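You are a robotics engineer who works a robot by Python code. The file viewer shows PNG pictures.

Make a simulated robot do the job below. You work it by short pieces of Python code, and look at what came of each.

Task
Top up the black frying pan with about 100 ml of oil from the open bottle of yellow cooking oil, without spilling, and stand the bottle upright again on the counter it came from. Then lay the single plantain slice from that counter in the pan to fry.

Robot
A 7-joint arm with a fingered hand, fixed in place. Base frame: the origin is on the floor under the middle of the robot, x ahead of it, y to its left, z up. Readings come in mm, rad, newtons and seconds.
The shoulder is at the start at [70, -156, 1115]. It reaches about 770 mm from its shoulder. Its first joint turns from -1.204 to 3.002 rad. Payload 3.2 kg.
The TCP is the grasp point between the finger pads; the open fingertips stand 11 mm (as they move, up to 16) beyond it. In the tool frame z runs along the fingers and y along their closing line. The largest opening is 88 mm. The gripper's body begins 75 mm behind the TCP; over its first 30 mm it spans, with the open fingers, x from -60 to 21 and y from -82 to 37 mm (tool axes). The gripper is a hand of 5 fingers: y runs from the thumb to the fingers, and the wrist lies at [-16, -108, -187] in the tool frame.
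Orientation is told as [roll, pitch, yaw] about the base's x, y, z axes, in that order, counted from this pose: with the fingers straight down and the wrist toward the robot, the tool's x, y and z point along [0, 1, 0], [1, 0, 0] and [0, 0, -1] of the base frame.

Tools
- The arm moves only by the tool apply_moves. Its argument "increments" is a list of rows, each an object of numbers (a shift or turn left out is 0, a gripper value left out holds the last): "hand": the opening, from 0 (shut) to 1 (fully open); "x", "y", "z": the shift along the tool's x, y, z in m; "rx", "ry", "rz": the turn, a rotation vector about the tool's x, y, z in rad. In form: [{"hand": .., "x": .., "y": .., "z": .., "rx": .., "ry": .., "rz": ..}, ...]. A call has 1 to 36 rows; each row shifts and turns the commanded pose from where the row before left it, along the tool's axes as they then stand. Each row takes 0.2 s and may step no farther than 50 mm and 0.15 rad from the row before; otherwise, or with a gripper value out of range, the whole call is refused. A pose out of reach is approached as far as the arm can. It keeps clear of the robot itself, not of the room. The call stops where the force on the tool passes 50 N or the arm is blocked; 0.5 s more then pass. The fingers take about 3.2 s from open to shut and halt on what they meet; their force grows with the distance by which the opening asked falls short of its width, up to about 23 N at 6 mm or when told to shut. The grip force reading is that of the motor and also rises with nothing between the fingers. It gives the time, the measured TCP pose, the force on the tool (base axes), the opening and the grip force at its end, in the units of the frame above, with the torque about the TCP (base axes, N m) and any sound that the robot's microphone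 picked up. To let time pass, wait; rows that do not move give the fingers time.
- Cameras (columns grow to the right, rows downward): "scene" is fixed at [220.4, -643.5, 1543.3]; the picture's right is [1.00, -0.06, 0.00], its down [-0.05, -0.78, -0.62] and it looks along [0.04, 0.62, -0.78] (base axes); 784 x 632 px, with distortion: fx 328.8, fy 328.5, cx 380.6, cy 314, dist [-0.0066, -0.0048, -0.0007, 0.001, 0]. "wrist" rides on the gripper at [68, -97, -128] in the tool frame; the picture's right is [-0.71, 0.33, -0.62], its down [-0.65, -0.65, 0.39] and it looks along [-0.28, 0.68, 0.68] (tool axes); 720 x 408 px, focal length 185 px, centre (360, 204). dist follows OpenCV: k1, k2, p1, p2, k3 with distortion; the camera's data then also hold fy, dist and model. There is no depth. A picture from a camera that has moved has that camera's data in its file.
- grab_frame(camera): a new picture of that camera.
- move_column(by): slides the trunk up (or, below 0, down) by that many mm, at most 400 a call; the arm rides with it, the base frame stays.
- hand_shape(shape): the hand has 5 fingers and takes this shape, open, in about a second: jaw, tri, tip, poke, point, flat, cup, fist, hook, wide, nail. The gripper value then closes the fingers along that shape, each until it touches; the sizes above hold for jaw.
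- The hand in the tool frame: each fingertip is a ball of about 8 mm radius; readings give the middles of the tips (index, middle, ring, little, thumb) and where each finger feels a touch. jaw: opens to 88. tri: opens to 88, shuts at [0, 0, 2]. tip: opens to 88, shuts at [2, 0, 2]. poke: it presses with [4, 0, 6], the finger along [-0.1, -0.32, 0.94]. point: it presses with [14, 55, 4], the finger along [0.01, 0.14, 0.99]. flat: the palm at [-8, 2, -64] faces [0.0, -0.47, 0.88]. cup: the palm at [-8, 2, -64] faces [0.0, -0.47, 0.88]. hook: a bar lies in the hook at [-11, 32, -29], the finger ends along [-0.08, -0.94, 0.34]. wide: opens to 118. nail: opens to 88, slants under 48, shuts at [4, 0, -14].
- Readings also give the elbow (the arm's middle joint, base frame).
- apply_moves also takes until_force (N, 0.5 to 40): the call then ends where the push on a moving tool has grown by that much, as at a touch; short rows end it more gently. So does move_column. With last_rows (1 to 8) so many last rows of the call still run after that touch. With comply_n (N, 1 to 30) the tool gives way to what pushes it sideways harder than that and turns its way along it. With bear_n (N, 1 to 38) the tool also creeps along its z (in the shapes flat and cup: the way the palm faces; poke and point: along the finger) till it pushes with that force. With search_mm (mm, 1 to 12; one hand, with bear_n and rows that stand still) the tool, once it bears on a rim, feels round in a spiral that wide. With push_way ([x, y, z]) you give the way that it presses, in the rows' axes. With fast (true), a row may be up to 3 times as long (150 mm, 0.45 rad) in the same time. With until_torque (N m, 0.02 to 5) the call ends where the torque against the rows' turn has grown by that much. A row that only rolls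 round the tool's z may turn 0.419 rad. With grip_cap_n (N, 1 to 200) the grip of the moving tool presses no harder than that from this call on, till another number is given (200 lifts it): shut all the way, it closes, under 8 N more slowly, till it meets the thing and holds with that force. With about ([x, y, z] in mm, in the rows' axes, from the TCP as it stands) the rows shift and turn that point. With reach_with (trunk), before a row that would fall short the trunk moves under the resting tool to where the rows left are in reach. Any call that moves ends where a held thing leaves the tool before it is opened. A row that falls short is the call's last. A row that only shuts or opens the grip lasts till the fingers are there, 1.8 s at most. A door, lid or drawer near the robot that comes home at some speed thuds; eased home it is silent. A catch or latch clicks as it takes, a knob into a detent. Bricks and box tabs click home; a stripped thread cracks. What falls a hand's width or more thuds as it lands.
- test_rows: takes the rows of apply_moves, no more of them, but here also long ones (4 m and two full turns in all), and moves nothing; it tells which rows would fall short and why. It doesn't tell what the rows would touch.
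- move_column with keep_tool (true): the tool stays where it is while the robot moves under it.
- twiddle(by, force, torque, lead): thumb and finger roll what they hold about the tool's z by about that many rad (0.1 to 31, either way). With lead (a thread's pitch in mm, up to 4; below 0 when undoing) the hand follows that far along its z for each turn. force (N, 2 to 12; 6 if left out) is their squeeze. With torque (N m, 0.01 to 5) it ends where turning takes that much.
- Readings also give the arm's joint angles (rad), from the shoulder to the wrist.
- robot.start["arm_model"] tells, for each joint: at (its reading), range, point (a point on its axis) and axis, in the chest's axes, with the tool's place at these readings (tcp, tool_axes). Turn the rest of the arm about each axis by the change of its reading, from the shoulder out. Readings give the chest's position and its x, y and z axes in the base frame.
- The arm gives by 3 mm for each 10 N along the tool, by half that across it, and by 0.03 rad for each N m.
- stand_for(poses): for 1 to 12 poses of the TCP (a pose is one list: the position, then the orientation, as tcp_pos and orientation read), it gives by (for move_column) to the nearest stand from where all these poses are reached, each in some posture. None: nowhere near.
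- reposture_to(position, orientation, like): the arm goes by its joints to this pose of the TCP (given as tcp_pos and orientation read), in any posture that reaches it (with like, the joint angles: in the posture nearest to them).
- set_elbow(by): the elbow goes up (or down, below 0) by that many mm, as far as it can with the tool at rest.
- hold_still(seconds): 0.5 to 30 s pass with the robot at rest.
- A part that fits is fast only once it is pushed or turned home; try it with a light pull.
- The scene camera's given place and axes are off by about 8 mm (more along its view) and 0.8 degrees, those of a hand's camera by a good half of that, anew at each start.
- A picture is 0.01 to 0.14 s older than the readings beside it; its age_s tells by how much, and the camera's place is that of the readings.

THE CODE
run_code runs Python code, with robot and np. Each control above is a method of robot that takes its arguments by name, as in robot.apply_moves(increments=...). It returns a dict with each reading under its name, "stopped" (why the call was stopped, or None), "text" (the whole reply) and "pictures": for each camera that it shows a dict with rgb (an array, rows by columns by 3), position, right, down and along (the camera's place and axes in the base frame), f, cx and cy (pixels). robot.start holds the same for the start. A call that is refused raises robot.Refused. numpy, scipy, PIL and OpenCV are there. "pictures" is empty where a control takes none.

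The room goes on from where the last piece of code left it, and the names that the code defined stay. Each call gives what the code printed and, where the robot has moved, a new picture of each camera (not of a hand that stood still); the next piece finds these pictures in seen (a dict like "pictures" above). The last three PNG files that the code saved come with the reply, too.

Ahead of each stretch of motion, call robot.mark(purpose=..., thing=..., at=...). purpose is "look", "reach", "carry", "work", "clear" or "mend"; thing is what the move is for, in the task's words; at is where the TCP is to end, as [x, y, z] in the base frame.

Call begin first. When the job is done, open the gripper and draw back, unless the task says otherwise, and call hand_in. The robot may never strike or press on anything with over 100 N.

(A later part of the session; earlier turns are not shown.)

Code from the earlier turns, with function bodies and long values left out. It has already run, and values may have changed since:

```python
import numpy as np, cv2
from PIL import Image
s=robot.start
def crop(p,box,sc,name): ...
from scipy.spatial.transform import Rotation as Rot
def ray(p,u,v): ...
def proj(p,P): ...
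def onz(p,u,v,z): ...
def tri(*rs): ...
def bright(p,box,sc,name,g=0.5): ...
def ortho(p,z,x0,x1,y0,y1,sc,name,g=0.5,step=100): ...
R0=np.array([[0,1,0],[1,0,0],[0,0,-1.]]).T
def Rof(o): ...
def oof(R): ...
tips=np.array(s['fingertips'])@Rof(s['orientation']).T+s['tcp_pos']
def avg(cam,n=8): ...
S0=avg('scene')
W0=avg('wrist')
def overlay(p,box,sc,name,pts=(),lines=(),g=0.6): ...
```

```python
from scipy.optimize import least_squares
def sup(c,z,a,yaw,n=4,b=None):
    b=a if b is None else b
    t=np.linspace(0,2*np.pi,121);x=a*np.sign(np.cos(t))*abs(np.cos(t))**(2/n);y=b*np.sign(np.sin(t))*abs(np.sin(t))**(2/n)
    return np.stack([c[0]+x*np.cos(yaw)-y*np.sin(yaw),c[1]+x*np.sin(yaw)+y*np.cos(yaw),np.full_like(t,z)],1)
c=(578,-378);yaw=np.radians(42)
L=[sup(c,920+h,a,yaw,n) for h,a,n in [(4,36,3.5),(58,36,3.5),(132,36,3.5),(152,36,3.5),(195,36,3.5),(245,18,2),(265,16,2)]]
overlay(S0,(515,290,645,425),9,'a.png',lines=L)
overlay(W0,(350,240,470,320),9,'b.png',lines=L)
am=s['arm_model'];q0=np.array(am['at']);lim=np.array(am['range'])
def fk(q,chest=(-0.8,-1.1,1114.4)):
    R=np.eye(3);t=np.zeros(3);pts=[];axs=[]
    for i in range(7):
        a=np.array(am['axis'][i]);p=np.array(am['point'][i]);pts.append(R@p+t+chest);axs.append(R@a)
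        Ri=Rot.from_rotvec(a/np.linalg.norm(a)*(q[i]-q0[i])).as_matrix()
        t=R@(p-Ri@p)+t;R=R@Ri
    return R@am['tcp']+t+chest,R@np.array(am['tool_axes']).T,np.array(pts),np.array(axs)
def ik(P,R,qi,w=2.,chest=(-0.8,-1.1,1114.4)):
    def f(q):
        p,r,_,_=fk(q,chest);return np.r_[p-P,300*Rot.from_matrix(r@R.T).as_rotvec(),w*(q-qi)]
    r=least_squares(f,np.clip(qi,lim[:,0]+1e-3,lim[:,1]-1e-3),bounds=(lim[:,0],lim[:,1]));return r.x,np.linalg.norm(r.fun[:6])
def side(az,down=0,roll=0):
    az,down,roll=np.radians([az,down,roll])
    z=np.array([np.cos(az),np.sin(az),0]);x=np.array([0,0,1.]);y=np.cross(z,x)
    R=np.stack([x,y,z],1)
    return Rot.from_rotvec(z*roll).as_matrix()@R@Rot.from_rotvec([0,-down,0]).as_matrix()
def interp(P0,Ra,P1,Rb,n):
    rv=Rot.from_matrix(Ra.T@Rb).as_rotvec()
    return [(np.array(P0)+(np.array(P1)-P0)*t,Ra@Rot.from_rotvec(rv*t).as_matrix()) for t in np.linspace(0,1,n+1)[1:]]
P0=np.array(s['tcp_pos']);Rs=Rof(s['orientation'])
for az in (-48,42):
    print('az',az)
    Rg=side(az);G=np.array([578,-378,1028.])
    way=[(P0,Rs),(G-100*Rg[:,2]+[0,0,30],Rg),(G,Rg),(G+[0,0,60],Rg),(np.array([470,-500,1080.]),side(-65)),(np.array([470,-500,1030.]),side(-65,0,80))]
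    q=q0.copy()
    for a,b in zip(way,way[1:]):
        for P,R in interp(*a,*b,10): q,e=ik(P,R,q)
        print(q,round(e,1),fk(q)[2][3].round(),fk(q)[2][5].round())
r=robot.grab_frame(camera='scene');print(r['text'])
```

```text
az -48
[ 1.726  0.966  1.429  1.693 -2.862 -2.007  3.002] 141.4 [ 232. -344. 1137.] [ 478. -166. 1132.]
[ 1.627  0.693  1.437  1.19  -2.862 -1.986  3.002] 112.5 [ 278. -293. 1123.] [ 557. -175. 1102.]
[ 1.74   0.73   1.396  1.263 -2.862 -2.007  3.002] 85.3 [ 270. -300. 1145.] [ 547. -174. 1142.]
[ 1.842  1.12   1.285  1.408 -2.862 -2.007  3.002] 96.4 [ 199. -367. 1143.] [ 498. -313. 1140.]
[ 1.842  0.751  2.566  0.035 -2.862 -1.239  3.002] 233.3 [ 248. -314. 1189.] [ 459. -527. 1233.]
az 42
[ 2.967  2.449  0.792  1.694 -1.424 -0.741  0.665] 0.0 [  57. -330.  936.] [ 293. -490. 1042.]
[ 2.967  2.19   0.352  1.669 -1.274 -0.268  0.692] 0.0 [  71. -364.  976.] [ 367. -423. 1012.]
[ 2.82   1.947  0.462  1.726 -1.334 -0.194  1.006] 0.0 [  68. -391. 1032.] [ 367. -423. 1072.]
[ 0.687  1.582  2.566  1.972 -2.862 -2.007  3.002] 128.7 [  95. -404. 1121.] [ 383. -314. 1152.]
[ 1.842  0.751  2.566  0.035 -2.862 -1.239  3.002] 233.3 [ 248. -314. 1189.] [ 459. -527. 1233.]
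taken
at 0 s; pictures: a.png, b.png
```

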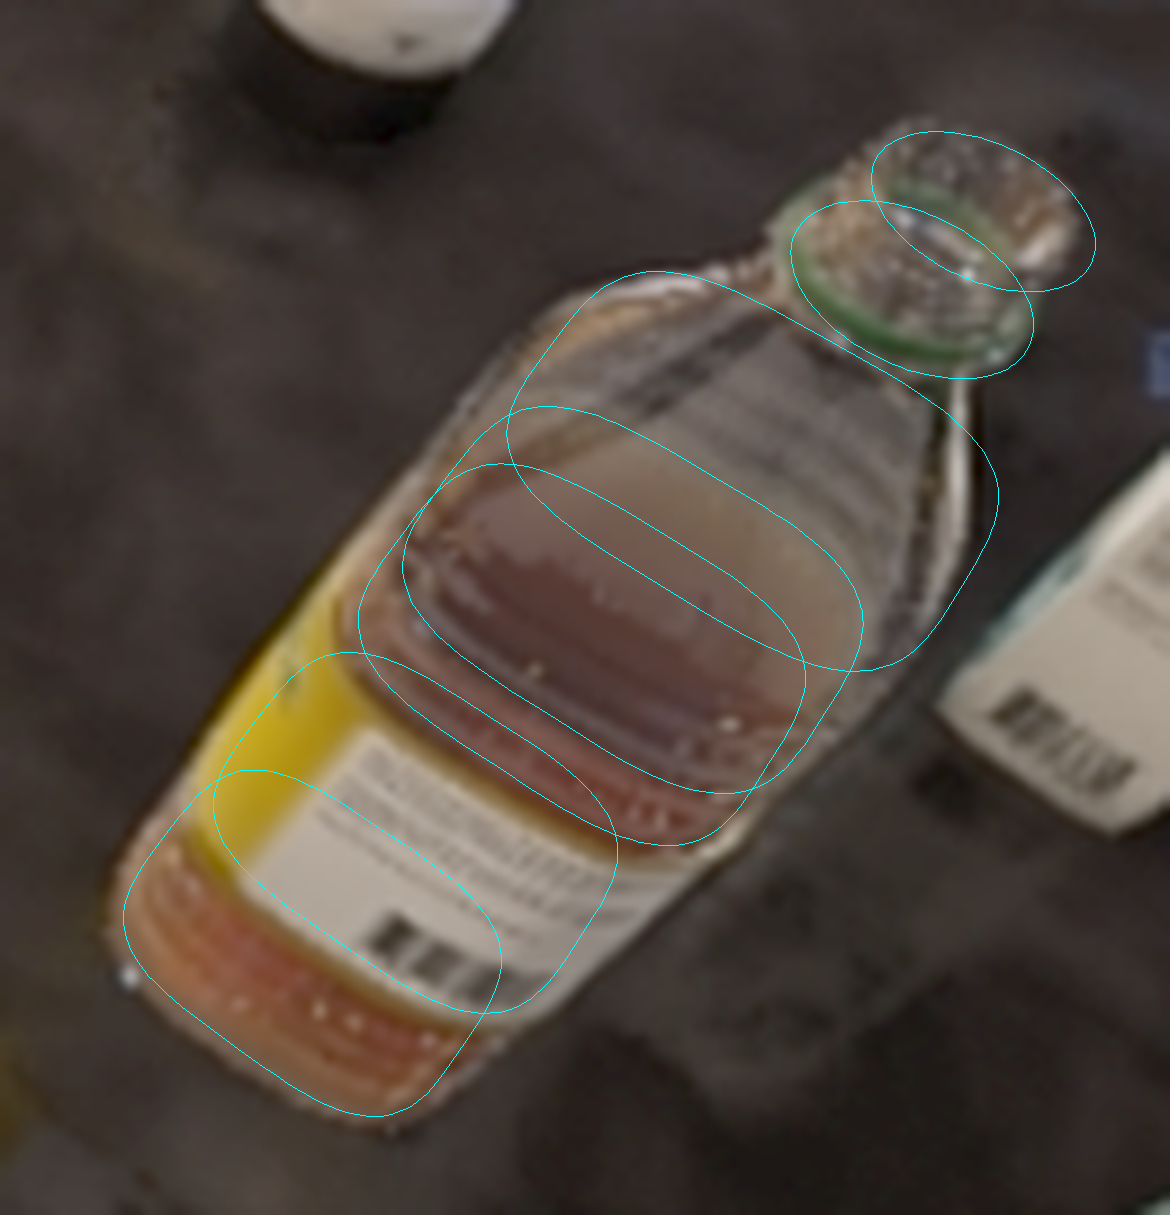

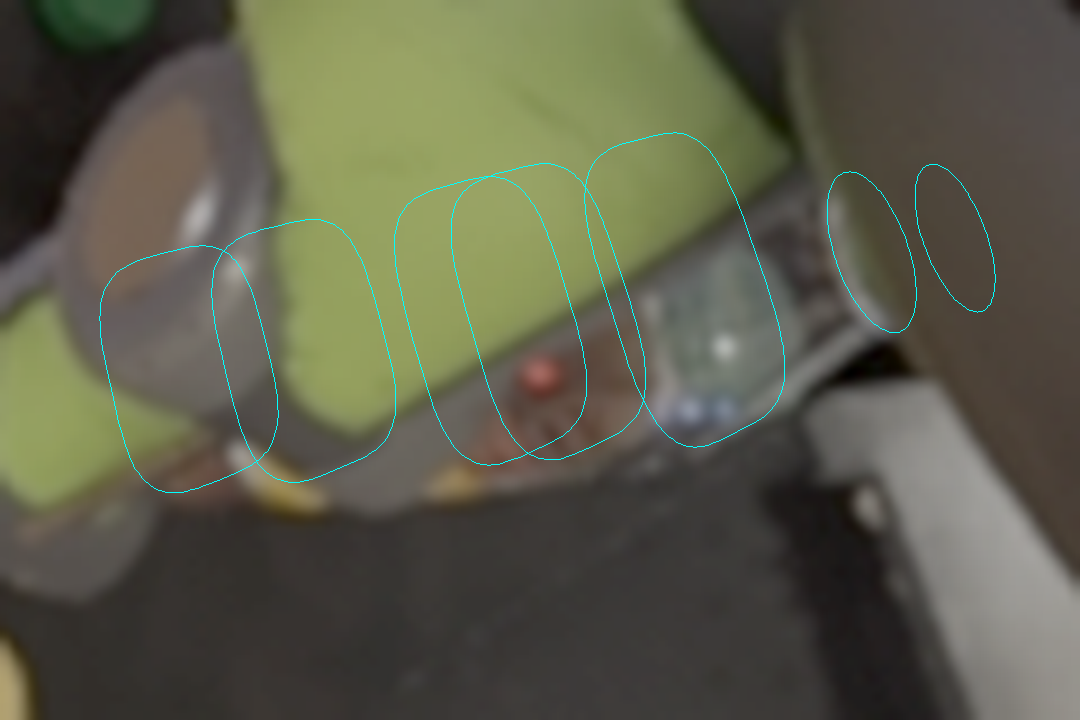

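```python
rng=np.random.default_rng(0)
def sols(P,R,n=25,chest=(-0.8,-1.1,1114.4)):
    out=[]
    for i in range(n):
        q,e=ik(P,R,rng.uniform(lim[:,0],lim[:,1]),w=0.05,chest=chest)
        if e<1: out.append(q)
    return out
ch=(-0.8,-1.1,1200)
for nm,P,R in [('g-48',[577,-378,1028],side(-48)),('p-48',[440,-470,1040],side(-48,0,80)),('p-80',[470,-530,1040],side(-80,0,80)),('g42',[577,-378,1028],side(42)),('p0',[330,-370,1060],side(-10,0,80))]:
    print(nm)
    for q in sorted(sols(np.array(P,float),R,14,ch),key=lambda q:(q[5]>0,fk(q,ch)[2][3][2])): print(q,fk(q,ch)[2][3].round(),fk(q,ch)[2][5].round())
```

```text
g-48
[ 1.025  0.61   1.852  1.097  2.862 -1.942 -2.884] [ 260. -276. 1094.] [ 532. -167. 1012.]
[ 1.694 -0.313 -0.536  1.097 -1.092 -1.214 -2.317] [ 311.  -93. 1206.] [ 532. -167. 1012.]
[ 1.754  0.242  0.321  1.097 -2.001 -1.676 -2.306] [ 313. -206. 1219.] [ 532. -167. 1012.]
[ 1.784  0.11   0.119  1.097 -1.789 -1.569 -2.27 ] [ 317. -179. 1226.] [ 532. -167. 1012.]
[ 0.686  0.386  2.566  1.097 -0.94   1.764 -0.005] [ 237. -235. 1033.] [ 532. -167. 1012.]
[ 0.686  0.386  2.566  1.097 -0.94   1.764 -0.005] [ 237. -235. 1033.] [ 532. -167. 1012.]
[ 0.926  0.578  2.035  1.097 -0.442  1.916  0.185] [ 254. -270. 1077.] [ 532. -167. 1012.]
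[ 0.975  0.596  1.943  1.097 -0.36   1.93   0.221] [ 257. -273. 1085.] [ 532. -167. 1012.]
[1.241 0.626 1.47  1.097 0.053 1.958 0.414] [ 274. -278. 1127.] [ 532. -167. 1012.]
[1.641 0.436 0.681 1.097 0.776 1.826 0.728] [ 303. -244. 1195.] [ 532. -167. 1012.]
p-48
[-1.152  1.386 -2.15   2.142 -2.666 -1.362 -1.819] [  55. -404. 1178.] [ 341. -308. 1143.]
[ 0.246  1.878  2.566  2.142 -2.501 -1.189 -1.532] [  77. -397. 1265.] [ 341. -308. 1143.]
[ 2.216 -0.401 -0.791  2.142  2.826 -0.331  1.082] [ 270.  -77. 1327.] [ 341. -308. 1143.]
[ 2.424 -0.164 -0.618  2.142 -2.862 -0.326  0.246] [ 249. -131. 1372.] [ 341. -308. 1143.]
[2.967 2.413 0.369 2.142 0.052 1.532 0.709] [  64. -329. 1020.] [ 341. -308. 1143.]
[1.571 1.726 1.376 2.142 0.511 1.331 1.382] [  58. -405. 1195.] [ 341. -308. 1143.]
[0.471 1.802 2.383 2.142 0.603 1.236 1.54 ] [  70. -402. 1244.] [ 341. -308. 1143.]
[ 2.216 -0.401 -0.791  2.142 -0.317  0.331 -2.058] [ 270.  -77. 1327.] [ 341. -308. 1143.]
[ 2.431 -0.155 -0.613  2.142  0.298  0.328 -2.923] [ 248. -133. 1374.] [ 341. -308. 1143.]
[ 2.519 -0.021 -0.547  2.142  0.531  0.384  3.002] [ 233. -165. 1389.] [ 341. -308. 1143.]
[ 2.797  0.521 -0.391  2.142  0.807  0.722  2.231] [ 164. -288. 1390.] [ 341. -308. 1143.]
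p-80
[ 0.905  1.18   2.243  1.477 -2.742 -1.718 -1.706] [ 170. -377. 1144.] [ 472. -340. 1143.]
[ 1.28   1.241  1.757  1.477 -2.573 -1.662 -1.598] [ 173. -382. 1175.] [ 472. -340. 1143.]
[ 1.61   1.239  1.345  1.477 -2.452 -1.609 -1.526] [ 176. -381. 1199.] [ 472. -340. 1143.]
[ 1.709 -0.347 -1.219  1.477  0.645 -0.525 -2.395] [ 311.  -96. 1224.] [ 472. -340. 1143.]
[ 2.359  0.599 -0.047  1.477 -1.663 -1.053 -1.229] [ 233. -296. 1326.] [ 472. -340. 1143.]
[1.122 1.226 1.957 1.477 0.506 1.685 1.505] [ 171. -381. 1163.] [ 472. -340. 1143.]
[ 1.541 -0.387 -1.431  1.477 -2.175  0.623  0.575] [ 309.  -87. 1189.] [ 472. -340. 1143.]
[-0.974  2.063 -2.566  1.478  0.976  1.443  1.767] [ 190. -367. 1255.] [ 472. -340. 1143.]
[ 2.359  0.594 -0.051  1.477  1.483  1.05   1.914] [ 233. -296. 1326.] [ 472. -340. 1143.]
g42
[ 0.797  1.483  1.793  1.506  1.418 -0.555 -1.466] [ 108. -401. 1171.] [ 366. -423. 1012.]
[ 0.925  1.485  1.655  1.506  1.432 -0.564 -1.469] [ 110. -401. 1173.] [ 366. -423. 1012.]
[ 1.737  0.14  -0.768  1.505  2.862 -1.544 -0.793] [ 312. -209. 1221.] [ 366. -423. 1012.]
[ 2.202  1.148  0.022  1.505  1.842 -0.902 -1.435] [ 168. -382. 1239.] [ 366. -423. 1012.]
[ 2.052  0.603 -0.376  1.505  2.327 -1.305 -1.184] [ 257. -305. 1270.] [ 366. -423. 1012.]
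[ 1.011 -0.187 -1.563  1.506  0.562  1.449  3.002] [ 280. -137. 1068.] [ 366. -423. 1012.]
[ 1.011 -0.187 -1.563  1.506  0.562  1.449  3.002] [ 280. -137. 1068.] [ 366. -423. 1012.]
[ 2.079  1.361  0.336  1.505 -1.5    0.724  1.665] [ 135. -397. 1207.] [ 366. -423. 1012.]
[ 2.199  1.177  0.051  1.505 -1.326  0.878  1.699] [ 164. -384. 1235.] [ 366. -423. 1012.]
[ 1.859  0.282 -0.627  1.505 -0.468  1.488  2.205] [ 300. -240. 1245.] [ 366. -423. 1012.]
p0
at 0 s; pictures: none, as the robot has not moved
```

```python
ch=(-0.8,-1.1,1114.4+85)
B=np.array([577,-378,920.]);Rg=side(-47,8);G=B+[0,0,110]
hp=np.array([[0,0,0],[0,-77,0],[9,77,0],[-45,77,-20],[24,40,-70],[-61,40,-70],[68,-97,-128]])
for back,up in [(110,30),(120,60)]:
  PG=G-back*side(-47)[:,2]+[0,0,up]
  for qi in ([1.9,0.2,0.2,1.3,1.3,1.7,0.9],[1.9,0.4,0.5,1.3,1.0,1.8,0.8]):
    qg,e=ik(PG,Rg,np.array(qi),chest=ch);print(PG,qg,e,fk(qg,ch)[2][3])
    for t in np.linspace(0,1,11):
        p,R,pts,_=fk(q0+(qg-q0)*t,ch);H=hp@R.T+p
        a=fk(q0,ch)[0];d=(PG-a)/np.linalg.norm(PG-a)
        print('  ',p.round(),pts[3].round(),pts[5].round(),'dist bottle',np.linalg.norm(H[:,:2]-B[:2],axis=1).min().round(),'minz',H[:,2].min().round(),'off',np.linalg.norm(np.cross(p-a,d)).round())
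print(robot.stand_for(poses=[list(PG)+list(oof(Rg)),list(G)+list(oof(Rg)),[470,-510,1030]+list(oof(side(-68,8,80)))]))
```

```text
[ 501.98  -297.551 1060.   ] [2.122 0.179 0.349 1.682 1.387 1.786 0.972] 0.01357344925006399 [ 292.525 -190.151 1306.366]
   [ 435. -120. 1326.] [ 120. -316. 1384.] [ 328. -136. 1513.] dist bottle 222.0 minz 1326.0 off 0.0
   [ 460.  -40. 1302.] [ 139. -305. 1388.] [ 365. -124. 1477.] dist bottle 273.0 minz 1302.0 off 85.0
   [ 485.   25. 1296.] [ 158. -294. 1388.] [ 397. -113. 1437.] dist bottle 321.0 minz 1282.0 off 150.0
   [ 523.   63. 1299.] [ 178. -282. 1386.] [ 424. -104. 1394.] dist bottle 351.0 minz 1269.0 off 196.0
   [ 576.   67. 1296.] [ 197. -269. 1382.] [ 445.  -97. 1348.] dist bottle 357.0 minz 1250.0 off 231.0
   [ 633.   36. 1275.] [ 216. -257. 1375.] [ 460.  -92. 1300.] dist bottle 338.0 minz 1212.0 off 257.0
   [ 675.  -26. 1230.] [ 234. -244. 1365.] [ 469.  -88. 1252.] dist bottle 282.0 minz 1158.0 off 264.0
   [ 685. -106. 1170.] [ 251. -230. 1354.] [ 473.  -86. 1204.] dist bottle 211.0 minz 1097.0 off 241.0
   [ 654. -190. 1111.] [ 267. -217. 1340.] [ 471.  -85. 1158.] dist bottle 136.0 minz 1041.0 off 181.0
   [ 587. -258. 1071.] [ 281. -204. 1324.] [ 464.  -85. 1113.] dist bottle 55.0 minz 1012.0 off 94.0
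   [ 502. -298. 1060.] [ 293. -190. 1306.] [ 453.  -87. 1070.] dist bottle 110.0 minz 1009.0 off 0.0
[ 501.98  -297.551 1060.   ] [2.    0.413 0.578 1.682 1.124 1.994 0.901] 0.012486102111363438 [ 291.258 -241.041 1275.886]
   [ 435. -120. 1326.] [ 120. -316. 1384.] [ 328. -136. 1513.] dist bottle 222.0 minz 1326.0 off 0.0
   [ 464.  -40. 1309.] [ 140. -310. 1384.] [ 364. -128. 1479.] dist bottle 271.0 minz 1308.0 off 84.0
   [ 491.   23. 1312.] [ 159. -303. 1381.] [ 396. -121. 1441.] dist bottle 318.0 minz 1303.0 off 145.0
   [ 530.   58. 1325.] [ 179. -295. 1375.] [ 422. -115. 1399.] dist bottle 346.0 minz 1302.0 off 186.0
   [ 582.   56. 1332.] [ 199. -288. 1368.] [ 444. -109. 1355.] dist bottle 348.0 minz 1288.0 off 218.0
   [ 637.   19. 1317.] [ 217. -280. 1358.] [ 460. -104. 1308.] dist bottle 323.0 minz 1250.0 off 244.0
   [ 679.  -45. 1273.] [ 235. -273. 1345.] [ 470.  -99. 1261.] dist bottle 264.0 minz 1194.0 off 255.0
   [ 688. -125. 1207.] [ 252. -265. 1331.] [ 474.  -95. 1212.] dist bottle 195.0 minz 1128.0 off 235.0
   [ 656. -203. 1137.] [ 267. -257. 1314.] [ 473.  -92. 1164.] dist bottle 127.0 minz 1065.0 off 178.0
   [ 588. -265. 1083.] [ 280. -249. 1296.] [ 466.  -89. 1116.] dist bottle 50.0 minz 1022.0 off 93.0
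   [ 502. -298. 1060.] [ 291. -241. 1276.] [ 453.  -87. 1070.] dist bottle 110.0 minz 1009.0 off 0.0
[ 495.16  -290.238 1090.   ] [2.221 0.193 0.373 1.755 1.407 1.82  0.942] 0.01620906993933475 [ 280.429 -192.959 1327.943]
   [ 435. -120. 1326.] [ 120. -316. 1384.] [ 328. -136. 1513.] dist bottle 222.0 minz 1326.0 off 0.0
   [ 457.  -37. 1305.] [ 137. -306. 1388.] [ 361. -122. 1479.] dist bottle 276.0 minz 1305.0 off 84.0
   [ 479.   29. 1302.] [ 154. -294. 1390.] [ 391. -111. 1441.] dist bottle 326.0 minz 1290.0 off 146.0
   [ 513.   69. 1309.] [ 172. -282. 1389.] [ 415. -101. 1401.] dist bottle 357.0 minz 1281.0 off 189.0
   [ 564.   74. 1312.] [ 189. -270. 1387.] [ 434.  -92. 1358.] dist bottle 364.0 minz 1268.0 off 221.0
   [ 620.   44. 1295.] [ 207. -258. 1382.] [ 448.  -86. 1314.] dist bottle 345.0 minz 1233.0 off 247.0
   [ 663.  -17. 1255.] [ 224. -245. 1375.] [ 457.  -82. 1270.] dist bottle 288.0 minz 1183.0 off 256.0
   [ 675.  -97. 1198.] [ 240. -232. 1366.] [ 461.  -79. 1225.] dist bottle 216.0 minz 1125.0 off 236.0
   [ 646. -181. 1141.] [ 255. -219. 1355.] [ 460.  -78. 1182.] dist bottle 140.0 minz 1071.0 off 179.0
   [ 580. -250. 1101.] [ 268. -206. 1342.] [ 455.  -78. 1140.] dist bottle 65.0 minz 1042.0 off 93.0
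   [ 495. -290. 1090.] [ 280. -193. 1328.] [ 446.  -80. 1100.] dist bottle 120.0 minz 1039.0 off 0.0
[ 495.16  -290.238 1090.   ] [2.112 0.401 0.56  1.755 1.188 2.007 0.886] 0.015605077687010659 [ 282.276 -238.442 1300.525]
   [ 435. -120. 1326.] [ 120. -316. 1384.] [ 328. -136. 1513.] dist bottle 222.0 minz 1326.0 off 0.0
   [ 461.  -38. 1310.] [ 138. -309. 1385.] [ 361. -127. 1480.] dist bottle 274.0 minz 1309.0 off 82.0
   [ 485.   27. 1315.] [ 156. -302. 1383.] [ 389. -118. 1444.] dist bottle 324.0 minz 1308.0 off 141.0
   [ 520.   63. 1332.] [ 174. -295. 1379.] [ 414. -110. 1405.] dist bottle 352.0 minz 1310.0 off 179.0
   [ 569.   64. 1342.] [ 191. -287. 1374.] [ 433. -104. 1364.] dist bottle 355.0 minz 1299.0 off 209.0
   [ 624.   28. 1331.] [ 209. -279. 1366.] [ 448.  -98. 1320.] dist bottle 329.0 minz 1265.0 off 234.0
   [ 666.  -36. 1291.] [ 226. -271. 1356.] [ 458.  -92. 1276.] dist bottle 269.0 minz 1213.0 off 247.0
   [ 677. -115. 1229.] [ 242. -263. 1345.] [ 462.  -88. 1231.] dist bottle 200.0 minz 1149.0 off 229.0
   [ 646. -194. 1162.] [ 257. -255. 1332.] [ 462.  -84. 1187.] dist bottle 129.0 minz 1089.0 off 175.0
   [ 580. -256. 1111.] [ 270. -247. 1317.] [ 456.  -82. 1143.] dist bottle 60.0 minz 1049.0 off 92.0
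   [ 495. -290. 1090.] [ 282. -238. 1301.] [ 446.  -80. 1100.] dist bottle 120.0 minz 1039.0 off 0.0
{'stopped': None, 'text': 'by: 0.0', 'by': 0.0, 'pictures': {}}
at 0 s; pictures: scene, wrist
```

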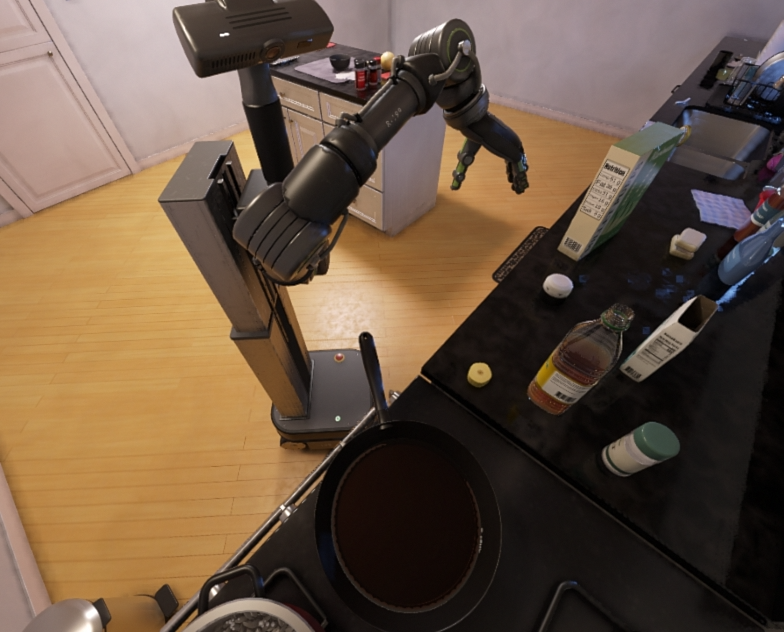

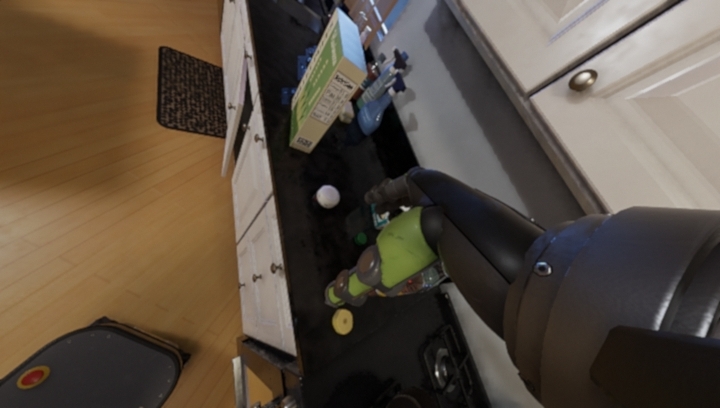

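```python
PG=G-120*side(-47)[:,2]+[0,0,35]
robot.mark(purpose='reach',thing='open bottle of yellow cooking oil',at=[float(v) for v in G])
r=robot.move_column(by=85,keep_tool=True);print(r['text'])
r=robot.hand_shape(shape='wide');print(r['text'])
```

```text
time_s: 1.9
tcp_pos: [435.7, -122.4, 1238.9]
orientation: [0.003, 0.0, 0.002]
contact_force: [0.1, -0.7, -0.3]
moment: [0.03, 0.0, 0.0]
width: 87.9
gripper_force: 0.1
shape: jaw
fingertips: [[9.1, 49.8, -0.8], [-9.8, 51.5, 3.0], [-28.1, 50.8, -1.1], [-45.6, 47.7, -19.9], [0.5, -52.7, 1.8]]
joint angles: [2.955, 0.942, 0.829, 2.011, -1.236, -1.309, 0.867]
elbow: [116.4, -343.3, 1354.4]
trunk travel left (down, up): [-825.0, 15.0]
chest position: [-0.5, -1.7, 1197.5]
chest axes: [[1.0, 0.0, -0.0003], [0.0, 1.0, 0.0014], [0.0003, -0.0014, 1.0]]
time_s: 2.8
tcp_pos: [435.6, -122.3, 1239.4]
orientation: [0.001, 0.0, 0.002]
contact_force: [0.5, 0.2, -0.2]
moment: [0.01, -0.01, 0.0]
width: 116.2
gripper_force: 0.0
shape: wide
fingertips: [[8.7, 63.6, -10.0], [-9.8, 65.3, -5.6], [-27.4, 64.4, -8.5], [-48.0, 57.3, -26.4], [0.2, -68.4, -4.9]]
joint angles: [2.955, 0.941, 0.829, 2.009, -1.236, -1.311, 0.866]
elbow: [123.3, -342.3, 1354.0]
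trunk travel left (down, up): [-825.0, 15.0]
chest position: [-0.5, -1.7, 1197.5]
chest axes: [[1.0, 0.0, -0.0003], [0.0, 1.0, 0.0013], [0.0003, -0.0013, 1.0]]
at 3 s; pictures: scene, wrist
```

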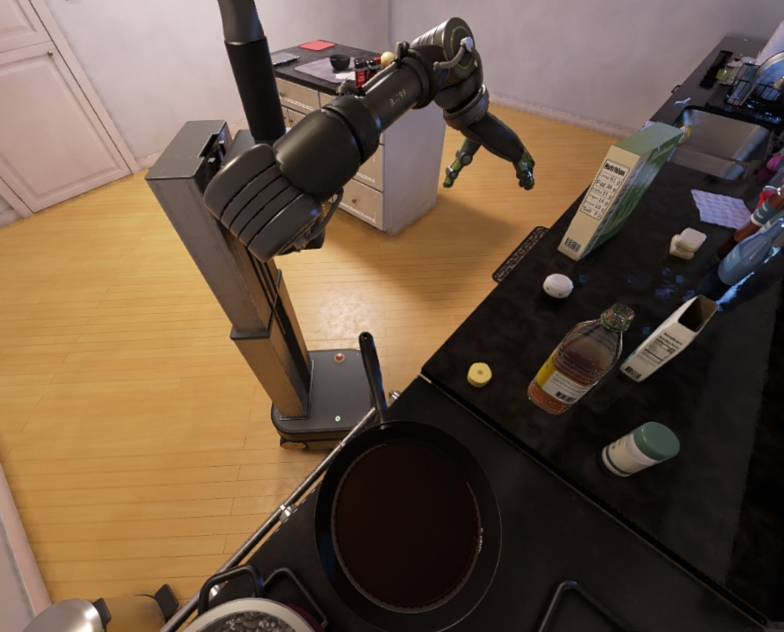

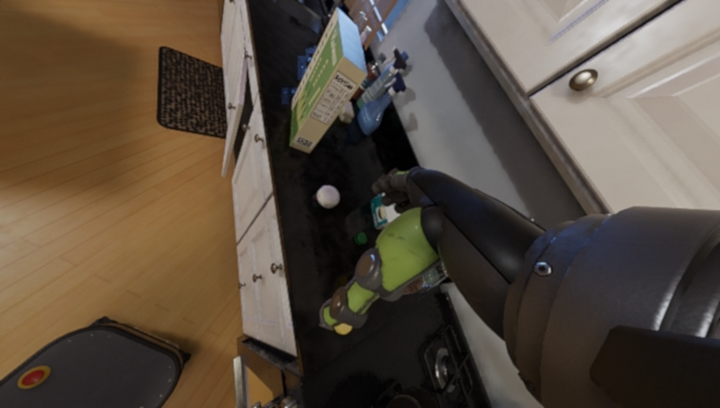

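```python
cur=r
ch=np.array(r['chest position']);qc=np.array(r['joint angles'])
def pose(r): return np.array(r['tcp_pos'],float),Rof(r['orientation'])
def rows_of(start,poses,hands=None):
    P,R=start;rows=[]
    for i,(p,r_) in enumerate(poses):
        d=R.T@(np.array(p)-P)/1000;w=Rot.from_matrix(R.T@r_).as_rotvec()
        row=dict(x=d[0],y=d[1],z=d[2],rx=w[0],ry=w[1],rz=w[2]);row={k:float(v) for k,v in row.items()}
        if hands is not None and hands[i] is not None: row['hand']=float(hands[i])
        rows.append(row);P,R=np.array(p),r_
    return rows
def rowmax(rows): return len(rows),max(np.linalg.norm([r.get(k,0) for k in 'xyz']) for r in rows),max(np.linalg.norm([r.get(k,0) for k in('rx','ry','rz')]) for r in rows)
def resample(dense,dl=40,da=0.13,ease=0.2,n=None):
    c=[0]
    for (p,a),(q,b) in zip(dense,dense[1:]): c.append(c[-1]+max(np.linalg.norm(q-p)/dl,Rot.from_matrix(a.T@b).magnitude()/da,1e-9))
    c=np.array(c);n=n or int(np.ceil(c[-1]/(1-ease)))
    tt=np.linspace(0,1,1001);v=np.minimum(1,np.minimum(tt,1-tt)/max(ease,1e-6));sv=np.cumsum(v);sv/=sv[-1]
    out=[]
    for u in np.interp(np.linspace(0,1,n+1)[1:],tt,sv)*c[-1]:
        i=min(np.searchsorted(c,u,'right')-1,len(c)-2);t=(u-c[i])/(c[i+1]-c[i]);(p,a),(q,b)=dense[i],dense[i+1]
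        out.append((p+(q-p)*t,a@Rot.from_rotvec(Rot.from_matrix(a.T@b).as_rotvec()*t).as_matrix()))
    return out
qg,e=ik(PG,Rg,np.array([2.1,0.25,0.4,1.7,1.3,1.8,0.9]),chest=ch);print(qg,e)
N=14
def qpath(x,n):
    t=np.linspace(0,1,n)[:,None];x=x.reshape(2,7)
    return qc+(qg-qc)*t+x[0]*np.sin(np.pi*t)+x[1]*np.sin(2*np.pi*t)
def cost(x):
    Q=qpath(x,N);F=[fk(q,ch) for q in Q];P=np.array([f[0] for f in F])
    res=[np.diff(P,axis=0).ravel()/100,np.diff(Q,axis=0).ravel()*1.5]
    for f,q in zip(F,Q):
        H=hp@f[1].T+f[0];d=np.hypot(np.linalg.norm(H[:,:2]-B[:2],axis=1),np.maximum(0,H[:,2]-1185))
        res+=[np.maximum(0,118-d)/20,np.maximum(0,q-lim[:,1]+0.02)*10,[max(0,q[3]-2.3)*10]]
    return np.concatenate(res)
o=least_squares(cost,np.zeros(14),max_nfev=25)
for q in qpath(o.x,11):
    p,R,pts,_=fk(q,ch);H=hp@R.T+p;print(q,p.round(),pts[3].round(),pts[5].round(),np.linalg.norm(H[:,:2]-B[:2],axis=1).min().round(),H[:,2].min().round())
dense=[fk(q,ch)[:2] for q in qpath(o.x,80)]
off=pose(cur)[0]-dense[0][0]
dense=[(p+off*(1-t),R) for (p,R),t in zip(dense,np.linspace(0,1,80))]
path1=resample(dense,42,0.135,0.12);rows=rows_of(pose(cur),path1);print(rowmax(rows))
print(robot.test_rows(increments=rows))
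```

```text
[2.123 0.241 0.42  1.722 1.34  1.866 0.971] 0.0021286567888820634
[ 2.955  0.941  0.829  2.009 -1.236 -1.311  0.866] [ 436. -121. 1240.] [ 118. -344. 1355.] [ 328. -137. 1427.] 221.0 1240.0
[ 2.947  0.967  0.542  1.97  -0.977 -0.981  0.879] [ 464. -107. 1185.] [ 122. -352. 1344.] [ 379. -192. 1365.] 198.0 1173.0
[ 2.932  0.965  0.308  1.966 -0.703 -0.637  0.898] [ 497. -101. 1158.] [ 126. -355. 1338.] [ 401. -231. 1301.] 188.0 1119.0
[ 2.902  0.917  0.165  2.015 -0.405 -0.271  0.925] [ 533. -102. 1148.] [ 133. -350. 1342.] [ 400. -239. 1250.] 189.0 1091.0
[ 2.854  0.819  0.122  2.112 -0.089  0.11   0.96 ] [ 559. -110. 1140.] [ 145. -335. 1355.] [ 387. -216. 1215.] 187.0 1071.0
[2.782 0.688 0.161 2.221 0.232 0.493 0.996] [ 565. -125. 1118.] [ 164. -310. 1371.] [ 368. -176. 1190.] 174.0 1044.0
[2.687 0.547 0.246 2.295 0.534 0.854 1.024] [ 549. -150. 1087.] [ 189. -279. 1380.] [ 348. -135. 1166.] 162.0 1015.0
[2.569 0.422 0.335 2.29  0.8   1.174 1.037] [ 527. -183. 1066.] [ 216. -249. 1377.] [ 342. -103. 1143.] 129.0 1002.0
[2.432 0.331 0.396 2.183 1.018 1.444 1.03 ] [ 513. -220. 1061.] [ 244. -226. 1362.] [ 357.  -81. 1120.] 116.0 1006.0
[2.281 0.274 0.421 1.981 1.192 1.669 1.006] [ 506. -257. 1063.] [ 270. -212. 1337.] [ 397.  -73. 1098.] 121.0 1014.0
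[2.123 0.241 0.42  1.722 1.34  1.866 0.971] [ 495. -290. 1065.] [ 290. -204. 1304.] [ 446.  -80. 1075.] 120.0 1014.0
(31, np.float64(0.019767056098810964), np.float64(0.13397004337239513))
{'stopped': None, 'text': 'would fall short: row 20, 21, 22, 23, 24, 25, 26, 27, 28, 29 (row 20: joint 5, 7 at its end (1 is at the shoulder); short by 10.0 mm and 0.07 rad; another posture of the arm reaches the last pose; with reach_with the robot looks for a place from which the rows are in reach)\nfingertips at the last pose, as now bent (base frame): [[443.0, -326.0, 1077.0], [444.0, -329.0, 1058.0], [439.0, -324.0, 1041.0], [431.0, -303.0, 1023.0], [543.0, -240.0, 1067.0]]', 'would fall short': 'row 20, 21, 22, 23, 24, 25, 26, 27, 28, 29 (row 20: joint 5, 7 at its end (1 is at the shoulder); short by 10.0 mm and 0.07 rad; another posture of the arm reaches the last pose; with reach_with the robot looks for a place from which the rows are in reach)', 'fingertips at the last pose, as now bent (base frame)': [[443.0, -326.0, 1077.0], [444.0, -329.0, 1058.0], [439.0, -324.0, 1041.0], [431.0, -303.0, 1023.0], [543.0, -240.0, 1067.0]], 'pictures': {}}
at 3 s; pictures: scene, wrist
```

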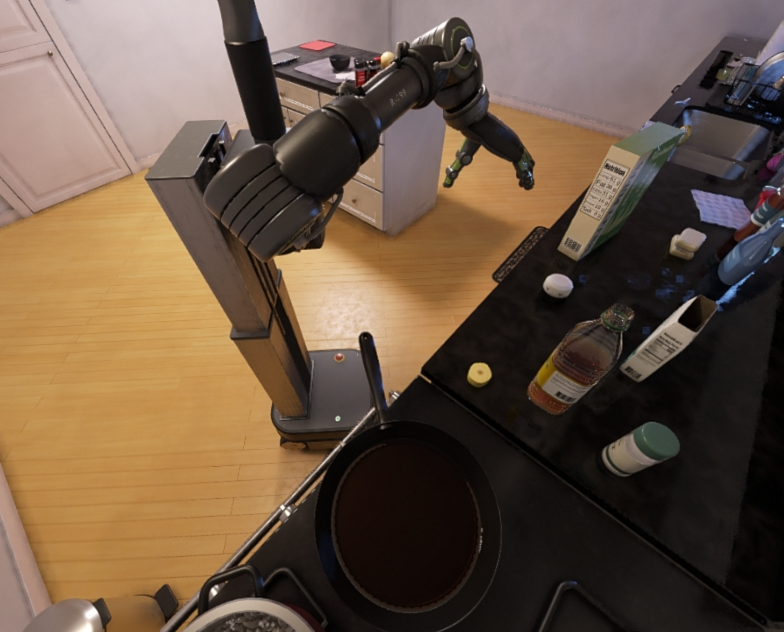

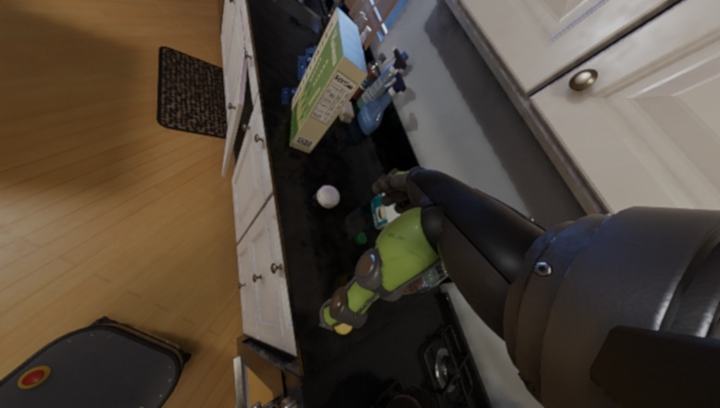

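```python
for back,up,az in [(120,35,-47),(150,40,-47),(170,45,-42)]:
    Pp=G-back*side(-47)[:,2]+[0,0,up];Rp=side(az,8)
    qq,e=ik(Pp,Rp,np.array([2.2,0.25,0.4,1.9,1.3,1.7,0.9]),chest=ch);print(Pp,qq,e)
    for t in np.linspace(0,1,13):
        p,R,pts,_=fk(qc+(qq-qc)*t,ch);H=hp@R.T+p
        a=fk(qc,ch)[0];d=(Pp-a)/np.linalg.norm(Pp-a)
        print('  ',p.round(),pts[3].round(),pts[5].round(),'dist bottle',np.linalg.norm(H[:,:2]-B[:2],axis=1).min().round(),'minz',H[:,2].min().round(),'off',np.linalg.norm(np.cross(p-a,d)).round())
```

```text
[ 495.16  -290.238 1065.   ] [2.139 0.205 0.39  1.722 1.376 1.834 0.978] 0.006753958767127309
   [ 436. -121. 1240.] [ 118. -344. 1355.] [ 328. -137. 1427.] dist bottle 221.0 minz 1240.0 off 0.0
   [ 443.  -54. 1223.] [ 132. -335. 1361.] [ 352. -130. 1404.] dist bottle 264.0 minz 1220.0 off 62.0
   [ 454.    2. 1221.] [ 147. -324. 1366.] [ 374. -123. 1379.] dist bottle 305.0 minz 1207.0 off 107.0
   [ 476.   42. 1231.] [ 162. -313. 1369.] [ 393. -116. 1352.] dist bottle 335.0 minz 1201.0 off 140.0
   [ 513.   61. 1242.] [ 178. -301. 1370.] [ 410. -111. 1323.] dist bottle 350.0 minz 1199.0 off 167.0
   [ 560.   55. 1244.] [ 194. -289. 1369.] [ 424. -106. 1294.] dist bottle 347.0 minz 1189.0 off 195.0
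   [ 608.   25. 1232.] [ 210. -277. 1365.] [ 435. -101. 1263.] dist bottle 325.0 minz 1167.0 off 220.0
   [ 646.  -25. 1205.] [ 226. -264. 1360.] [ 444.  -97. 1231.] dist bottle 276.0 minz 1133.0 off 234.0
   [ 663.  -89. 1166.] [ 241. -251. 1353.] [ 449.  -93. 1199.] dist bottle 219.0 minz 1092.0 off 226.0
   [ 653. -157. 1124.] [ 255. -238. 1344.] [ 452.  -89. 1168.] dist bottle 164.0 minz 1052.0 off 194.0
   [ 617. -219. 1089.] [ 268. -224. 1334.] [ 453.  -86. 1136.] dist bottle 90.0 minz 1023.0 off 139.0
   [ 561. -265. 1068.] [ 280. -210. 1322.] [ 451.  -83. 1105.] dist bottle 70.0 minz 1012.0 off 70.0
   [ 495. -290. 1065.] [ 290. -196. 1308.] [ 446.  -80. 1075.] dist bottle 120.0 minz 1014.0 off 0.0
[ 474.7   -268.297 1070.   ] [2.17  0.183 0.434 1.804 1.433 1.887 1.035] 0.006183540084958301
   [ 436. -121. 1240.] [ 118. -344. 1355.] [ 328. -137. 1427.] dist bottle 221.0 minz 1240.0 off 0.0
   [ 440.  -51. 1223.] [ 132. -334. 1362.] [ 350. -127. 1404.] dist bottle 268.0 minz 1221.0 off 65.0
   [ 448.    9. 1223.] [ 146. -323. 1367.] [ 370. -118. 1379.] dist bottle 313.0 minz 1208.0 off 112.0
   [ 468.   52. 1233.] [ 161. -312. 1371.] [ 388. -110. 1353.] dist bottle 346.0 minz 1203.0 off 144.0
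   [ 502.   73. 1245.] [ 177. -300. 1372.] [ 402. -102. 1324.] dist bottle 363.0 minz 1201.0 off 168.0
   [ 548.   69. 1249.] [ 192. -287. 1372.] [ 415.  -95. 1295.] dist bottle 363.0 minz 1192.0 off 192.0
   [ 595.   41. 1236.] [ 208. -274. 1369.] [ 424.  -88. 1265.] dist bottle 339.0 minz 1169.0 off 215.0
   [ 632.   -7. 1208.] [ 223. -261. 1365.] [ 431.  -82. 1234.] dist bottle 291.0 minz 1134.0 off 229.0
   [ 648.  -70. 1167.] [ 238. -247. 1358.] [ 435.  -76. 1202.] dist bottle 235.0 minz 1091.0 off 223.0
   [ 637. -137. 1124.] [ 252. -233. 1350.] [ 437.  -71. 1171.] dist bottle 182.0 minz 1049.0 off 193.0
   [ 599. -198. 1089.] [ 265. -219. 1340.] [ 435.  -66. 1140.] dist bottle 107.0 minz 1021.0 off 139.0
   [ 541. -244. 1070.] [ 277. -204. 1329.] [ 432.  -62. 1110.] dist bottle 100.0 minz 1013.0 off 70.0
   [ 475. -268. 1070.] [ 287. -190. 1316.] [ 426.  -58. 1080.] dist bottle 150.0 minz 1019.0 off 0.0
[ 461.06 -253.67 1075.  ] [2.228 0.183 0.453 1.941 1.41  1.885 1.086] 0.00580628581173577
   [ 436. -121. 1240.] [ 118. -344. 1355.] [ 328. -137. 1427.] dist bottle 221.0 minz 1240.0 off 0.0
   [ 438.  -49. 1222.] [ 131. -334. 1362.] [ 347. -125. 1403.] dist bottle 271.0 minz 1220.0 off 67.0
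   [ 441.   12. 1220.] [ 144. -323. 1368.] [ 365. -114. 1378.] dist bottle 319.0 minz 1206.0 off 117.0
   [ 455.   58. 1230.] [ 159. -312. 1372.] [ 379. -104. 1351.] dist bottle 355.0 minz 1199.0 off 149.0
   [ 484.   83. 1241.] [ 173. -300. 1374.] [ 391.  -94. 1323.] dist bottle 376.0 minz 1196.0 off 171.0
   [ 526.   83. 1244.] [ 188. -287. 1375.] [ 401.  -86. 1293.] dist bottle 378.0 minz 1186.0 off 189.0
   [ 571.   60. 1232.] [ 203. -274. 1373.] [ 407.  -78. 1263.] dist bottle 358.0 minz 1164.0 off 207.0
   [ 607.   16. 1204.] [ 218. -261. 1370.] [ 412.  -71. 1233.] dist bottle 311.0 minz 1129.0 off 219.0
   [ 625.  -44. 1164.] [ 232. -247. 1365.] [ 413.  -65. 1202.] dist bottle 257.0 minz 1087.0 off 215.0
   [ 616. -111. 1122.] [ 245. -233. 1358.] [ 412.  -60. 1172.] dist bottle 205.0 minz 1046.0 off 188.0
   [ 581. -174. 1088.] [ 258. -218. 1350.] [ 408.  -55. 1142.] dist bottle 130.0 minz 1019.0 off 137.0
   [ 525. -224. 1071.] [ 269. -204. 1340.] [ 402.  -51. 1113.] dist bottle 119.0 minz 1014.0 off 70.0
   [ 461. -254. 1075.] [ 280. -189. 1329.] [ 394.  -48. 1085.] dist bottle 170.0 minz 1024.0 off 0.0
at 3 s; pictures: none, as the robot has not moved
```

```python
for qq in (qpath(o.x,11)[6],qpath(o.x,11)[7],np.array([2.62,0.62,0.35,2.2,0.5,1.0,1.0])):
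    Pp,Rp,_,_=fk(qq,ch);print(Pp,qq)
    for t in np.linspace(0,1,9):
        p,R,pts,_=fk(qc+(qq-qc)*t,ch);H=hp@R.T+p
        a=fk(qc,ch)[0];d=(Pp-a)/np.linalg.norm(Pp-a)
        print('  ',p.round(),pts[3].round(),pts[5].round(),'dist bottle',np.linalg.norm(H[:,:2]-B[:2],axis=1).min().round(),'minz',H[:,2].min().round(),'off',np.linalg.norm(np.cross(p-a,d)).round())
```

```text
[ 549.408 -149.791 1087.14 ] [2.687 0.547 0.246 2.295 0.534 0.854 1.024]
   [ 436. -121. 1240.] [ 118. -344. 1355.] [ 328. -137. 1427.] dist bottle 221.0 minz 1240.0 off 0.0
   [ 430.  -54. 1209.] [ 126. -337. 1361.] [ 344. -128. 1393.] dist bottle 269.0 minz 1205.0 off 74.0
   [ 425.    2. 1195.] [ 135. -329. 1366.] [ 356. -121. 1359.] dist bottle 313.0 minz 1178.0 off 131.0
   [ 433.   40. 1193.] [ 144. -322. 1370.] [ 364. -117. 1324.] dist bottle 343.0 minz 1158.0 off 168.0
   [ 457.   55. 1192.] [ 153. -313. 1373.] [ 368. -116. 1289.] dist bottle 353.0 minz 1142.0 off 182.0
   [ 494.   42. 1183.] [ 162. -305. 1376.] [ 368. -117. 1256.] dist bottle 342.0 minz 1120.0 off 174.0
   [ 531.    1. 1160.] [ 171. -297. 1378.] [ 365. -121. 1223.] dist bottle 299.0 minz 1089.0 off 142.0
   [ 554.  -65. 1125.] [ 180. -288. 1379.] [ 358. -127. 1193.] dist bottle 233.0 minz 1051.0 off 83.0
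   [ 549. -150. 1087.] [ 189. -279. 1380.] [ 348. -135. 1166.] dist bottle 162.0 minz 1015.0 off 0.0
[ 527.155 -183.319 1066.172] [2.569 0.422 0.335 2.29  0.8   1.174 1.037]
   [ 436. -121. 1240.] [ 118. -344. 1355.] [ 328. -137. 1427.] dist bottle 221.0 minz 1240.0 off 0.0
   [ 429.  -40. 1210.] [ 129. -334. 1363.] [ 345. -122. 1391.] dist bottle 282.0 minz 1206.0 off 87.0
   [ 424.   26. 1200.] [ 141. -323. 1369.] [ 357. -110. 1354.] dist bottle 335.0 minz 1179.0 off 152.0
   [ 437.   67. 1202.] [ 154. -312. 1374.] [ 365. -102. 1316.] dist bottle 369.0 minz 1162.0 off 190.0
   [ 471.   77. 1200.] [ 166. -300. 1378.] [ 368.  -96. 1278.] dist bottle 376.0 minz 1145.0 off 205.0
   [ 515.   53. 1183.] [ 179. -288. 1380.] [ 367.  -94. 1241.] dist bottle 355.0 minz 1115.0 off 197.0
   [ 550.   -6. 1147.] [ 192. -275. 1380.] [ 362.  -94. 1206.] dist bottle 290.0 minz 1073.0 off 162.0
   [ 557.  -89. 1102.] [ 204. -262. 1380.] [ 353.  -97. 1173.] dist bottle 219.0 minz 1029.0 off 95.0
   [ 527. -183. 1066.] [ 216. -249. 1377.] [ 342. -103. 1143.] dist bottle 129.0 minz 1002.0 off 0.0
[ 580.299 -161.46  1133.023] [2.62 0.62 0.35 2.2  0.5  1.   1.  ]
   [ 436. -121. 1240.] [ 118. -344. 1355.] [ 328. -137. 1427.] dist bottle 221.0 minz 1240.0 off 0.0
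   [ 435.  -51. 1216.] [ 127. -338. 1359.] [ 345. -130. 1397.] dist bottle 269.0 minz 1215.0 off 74.0
   [ 436.    6. 1212.] [ 137. -332. 1362.] [ 359. -125. 1365.] dist bottle 313.0 minz 1196.0 off 130.0
   [ 450.   43. 1219.] [ 146. -326. 1364.] [ 369. -121. 1333.] dist bottle 342.0 minz 1188.0 off 166.0
   [ 480.   55. 1228.] [ 156. -320. 1366.] [ 376. -120. 1301.] dist bottle 350.0 minz 1182.0 off 182.0
   [ 522.   37. 1226.] [ 166. -313. 1367.] [ 379. -120. 1269.] dist bottle 335.0 minz 1167.0 off 176.0
   [ 562.   -9. 1208.] [ 176. -306. 1367.] [ 379. -122. 1238.] dist bottle 286.0 minz 1139.0 off 144.0
   [ 585.  -79. 1174.] [ 186. -299. 1367.] [ 377. -125. 1207.] dist bottle 219.0 minz 1100.0 off 84.0
   [ 580. -161. 1133.] [ 196. -292. 1365.] [ 371. -129. 1178.] dist bottle 150.0 minz 1059.0 off 0.0
at 3 s; pictures: none, as the robot has not moved
```

```python
import time
cands={}
for k in (-0.3,-0.2,-0.12,-0.06,0.06,0.12,0.2,0.3):
    t0=time.time()
    Q=qpath(o.x,80);dn=[]
    for q,t in zip(Q,np.linspace(0,1,80)):
        p,R,pts,_=fk(q,ch);ax=pts[5]-pts[1];ax/=np.linalg.norm(ax)
        M=Rot.from_rotvec(ax*k*np.sin(np.pi*t**0.7)).as_matrix()
        dn.append((pts[5]+M@(p-pts[5])+off*(1-t),M@R))
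    pa=resample(dn,42,0.14,0.1);rw=rows_of(pose(cur),pa)
    if len(rw)>36: print(k,'long');continue
    tr=robot.test_rows(increments=rw);cands[k]=pa
    print(k,rowmax(rw),tr['text'].split('\n')[0][:200],round(time.time()-t0,1))
```

```text
-0.3 (27, np.float64(0.02581835157120302), np.float64(0.1365910622276672)) would fall short: row 17, 18, 19, 20, 21, 22, 23, 24, 25, 26 (row 17: joint 5, 7 at its end (1 is at the shoulder); short by 5.0 mm and 0.052 rad; another posture of the arm reaches the last pose; wit 0.7
-0.2 (28, np.float64(0.022229780870677115), np.float64(0.13539459584607721)) would fall short: row 18, 19, 20, 21, 22, 23, 24, 25, 26, 27 (row 18: joint 5, 7 at its end (1 is at the shoulder); short by 8.0 mm and 0.07 rad; another posture of the arm reaches the last pose; with 0.6
-0.12 (28, np.float64(0.02058727858941554), np.float64(0.13891895720739894)) would fall short: row 18, 19, 20, 21, 22, 23, 24, 25, 26, 27 (row 18: joint 5, 7 at its end (1 is at the shoulder); short by 9.0 mm and 0.07 rad; another posture of the arm reaches the last pose; with 0.6
-0.06 (29, np.float64(0.01915653795834943), np.float64(0.13696909073347394)) would fall short: row 19, 20, 21, 22, 23, 24, 25, 26, 27, 28 (row 19: joint 5, 7 at its end (1 is at the shoulder); short by 14.0 mm and 0.105 rad; another posture of the arm reaches the last pose; wi 0.5
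0.06 (30, np.float64(0.021548040662741876), np.float64(0.1385028435889568)) would fall short: row 20, 21, 22, 23, 24, 25, 26, 27, 28, 29 (row 20: joint 3, 5, 7 at its end (1 is at the shoulder); short by 21.0 mm and 0.14 rad; another posture of the arm reaches the last pose;  0.8
0.12 (31, np.float64(0.022583917543351283), np.float64(0.13723731367846587)) would fall short: row 20, 21, 22, 23, 24, 25, 26, 27, 28, 29, 30 (row 20: joint 3, 7 at its end (1 is at the shoulder); short by 20.0 mm and 0.105 rad; another posture of the arm reaches the last pose 0.6
0.2 (32, np.float64(0.02398223805660028), np.float64(0.1372991763358184)) would fall short: row 20, 21, 22, 24, 25, 26, 27, 28, 29, 30, 31 (row 20: joint 3, 7 at its end (1 is at the shoulder); short by 25.0 mm and 0.14 rad; another posture of the arm reaches the last pose; 0.8
0.3 (33, np.float64(0.026221072288437577), np.float64(0.13869351845000544)) would fall short: row 24 (row 24: the arm would meet the robot's body; short by 14.0 mm and 0.105 rad; another posture of the arm reaches the last pose; with reach_with the robot looks for a place fro 0.8
at 3 s; pictures: scene, wrist
```

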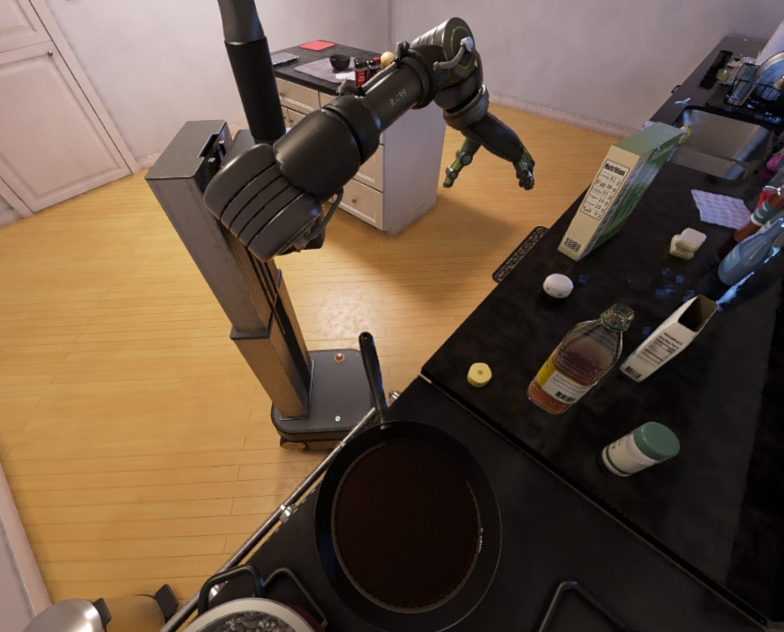

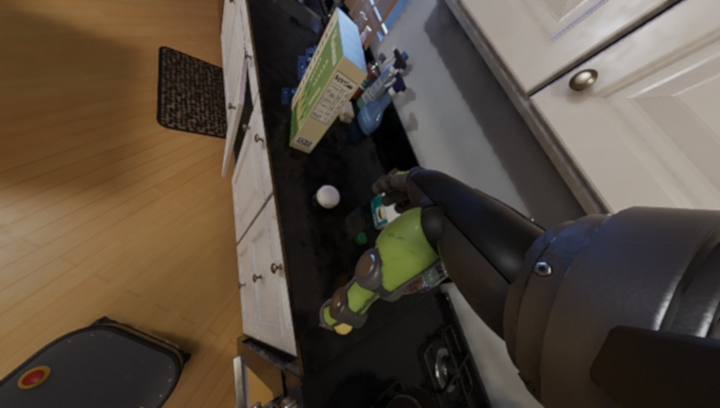

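```python
from scipy.optimize import minimize
def plen(qm):
    Q=[qc+(qm-qc)*t for t in np.linspace(0,1,7)]+[qm+(qg-qm)*t for t in np.linspace(0,1,6)[1:]]
    F=[fk(q,ch) for q in Q];P=np.array([f[0] for f in F]);c=np.linalg.norm(np.diff(P,axis=0),axis=1).sum()
    c+=120*(np.linalg.norm(qm-qc)+np.linalg.norm(qg-qm))
    for i,f in enumerate(F):
        H=hp@f[1].T+f[0];d=np.hypot(np.linalg.norm(H[:,:2]-B[:2],axis=1),np.maximum(0,H[:,2]-1185))
        c+=(np.maximum(0,(150 if i<7 else 100)-d)**2).sum()/10+(np.maximum(0,1010-H[:,2])**2).sum()/10
    return c
bd=[(a+.05,b-.05) for a,b in lim];bd[5]=(0.8,2);bd[3]=(1,2.25)
m=minimize(plen,qpath(o.x,11)[6],bounds=bd,options=dict(maxiter=40));qm=m.x;print(qm,m.fun)
for a_,b_ in((qc,qm),(qm,qg)):
  for t in np.linspace(0,1,7):
    p,R,pts,_=fk(a_+(b_-a_)*t,ch);H=hp@R.T+p
    print('  ',p.round(),pts[3].round(),pts[5].round(),'dist bottle',np.linalg.norm(H[:,:2]-B[:2],axis=1).min().round(),'minz',H[:,2].min().round())
```

```text
[2.379 0.281 0.376 2.25  0.617 1.479 0.996] 1240.820997758287
   [ 436. -121. 1240.] [ 118. -344. 1355.] [ 328. -137. 1427.] dist bottle 221.0 minz 1240.0
   [ 435.   -9. 1200.] [ 140. -326. 1367.] [ 355. -112. 1372.] dist bottle 306.0 minz 1196.0
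   [ 445.   67. 1189.] [ 163. -307. 1374.] [ 370.  -93. 1313.] dist bottle 368.0 minz 1162.0
   [ 487.   89. 1181.] [ 187. -285. 1377.] [ 375.  -81. 1253.] dist bottle 382.0 minz 1135.0
   [ 540.   49. 1149.] [ 211. -263. 1374.] [ 369.  -75. 1195.] dist bottle 346.0 minz 1091.0
   [ 564.  -45. 1099.] [ 234. -239. 1367.] [ 354.  -75. 1141.] dist bottle 259.0 minz 1041.0
   [ 532. -157. 1068.] [ 255. -215. 1355.] [ 331.  -79. 1094.] dist bottle 149.0 minz 1020.0
   [ 532. -157. 1068.] [ 255. -215. 1355.] [ 331.  -79. 1094.] dist bottle 149.0 minz 1020.0
   [ 538. -187. 1071.] [ 262. -213. 1347.] [ 352.  -78. 1090.] dist bottle 120.0 minz 1021.0
   [ 538. -215. 1072.] [ 268. -211. 1339.] [ 372.  -77. 1087.] dist bottle 100.0 minz 1021.0
   [ 533. -240. 1072.] [ 274. -209. 1331.] [ 392.  -77. 1084.] dist bottle 94.0 minz 1020.0
   [ 523. -262. 1071.] [ 280. -208. 1322.] [ 410.  -77. 1081.] dist bottle 102.0 minz 1019.0
   [ 510. -278. 1068.] [ 285. -206. 1313.] [ 429.  -78. 1078.] dist bottle 119.0 minz 1017.0
   [ 495. -290. 1065.] [ 290. -204. 1304.] [ 446.  -80. 1075.] dist bottle 120.0 minz 1014.0
at 3 s; pictures: none, as the robot has not moved
```

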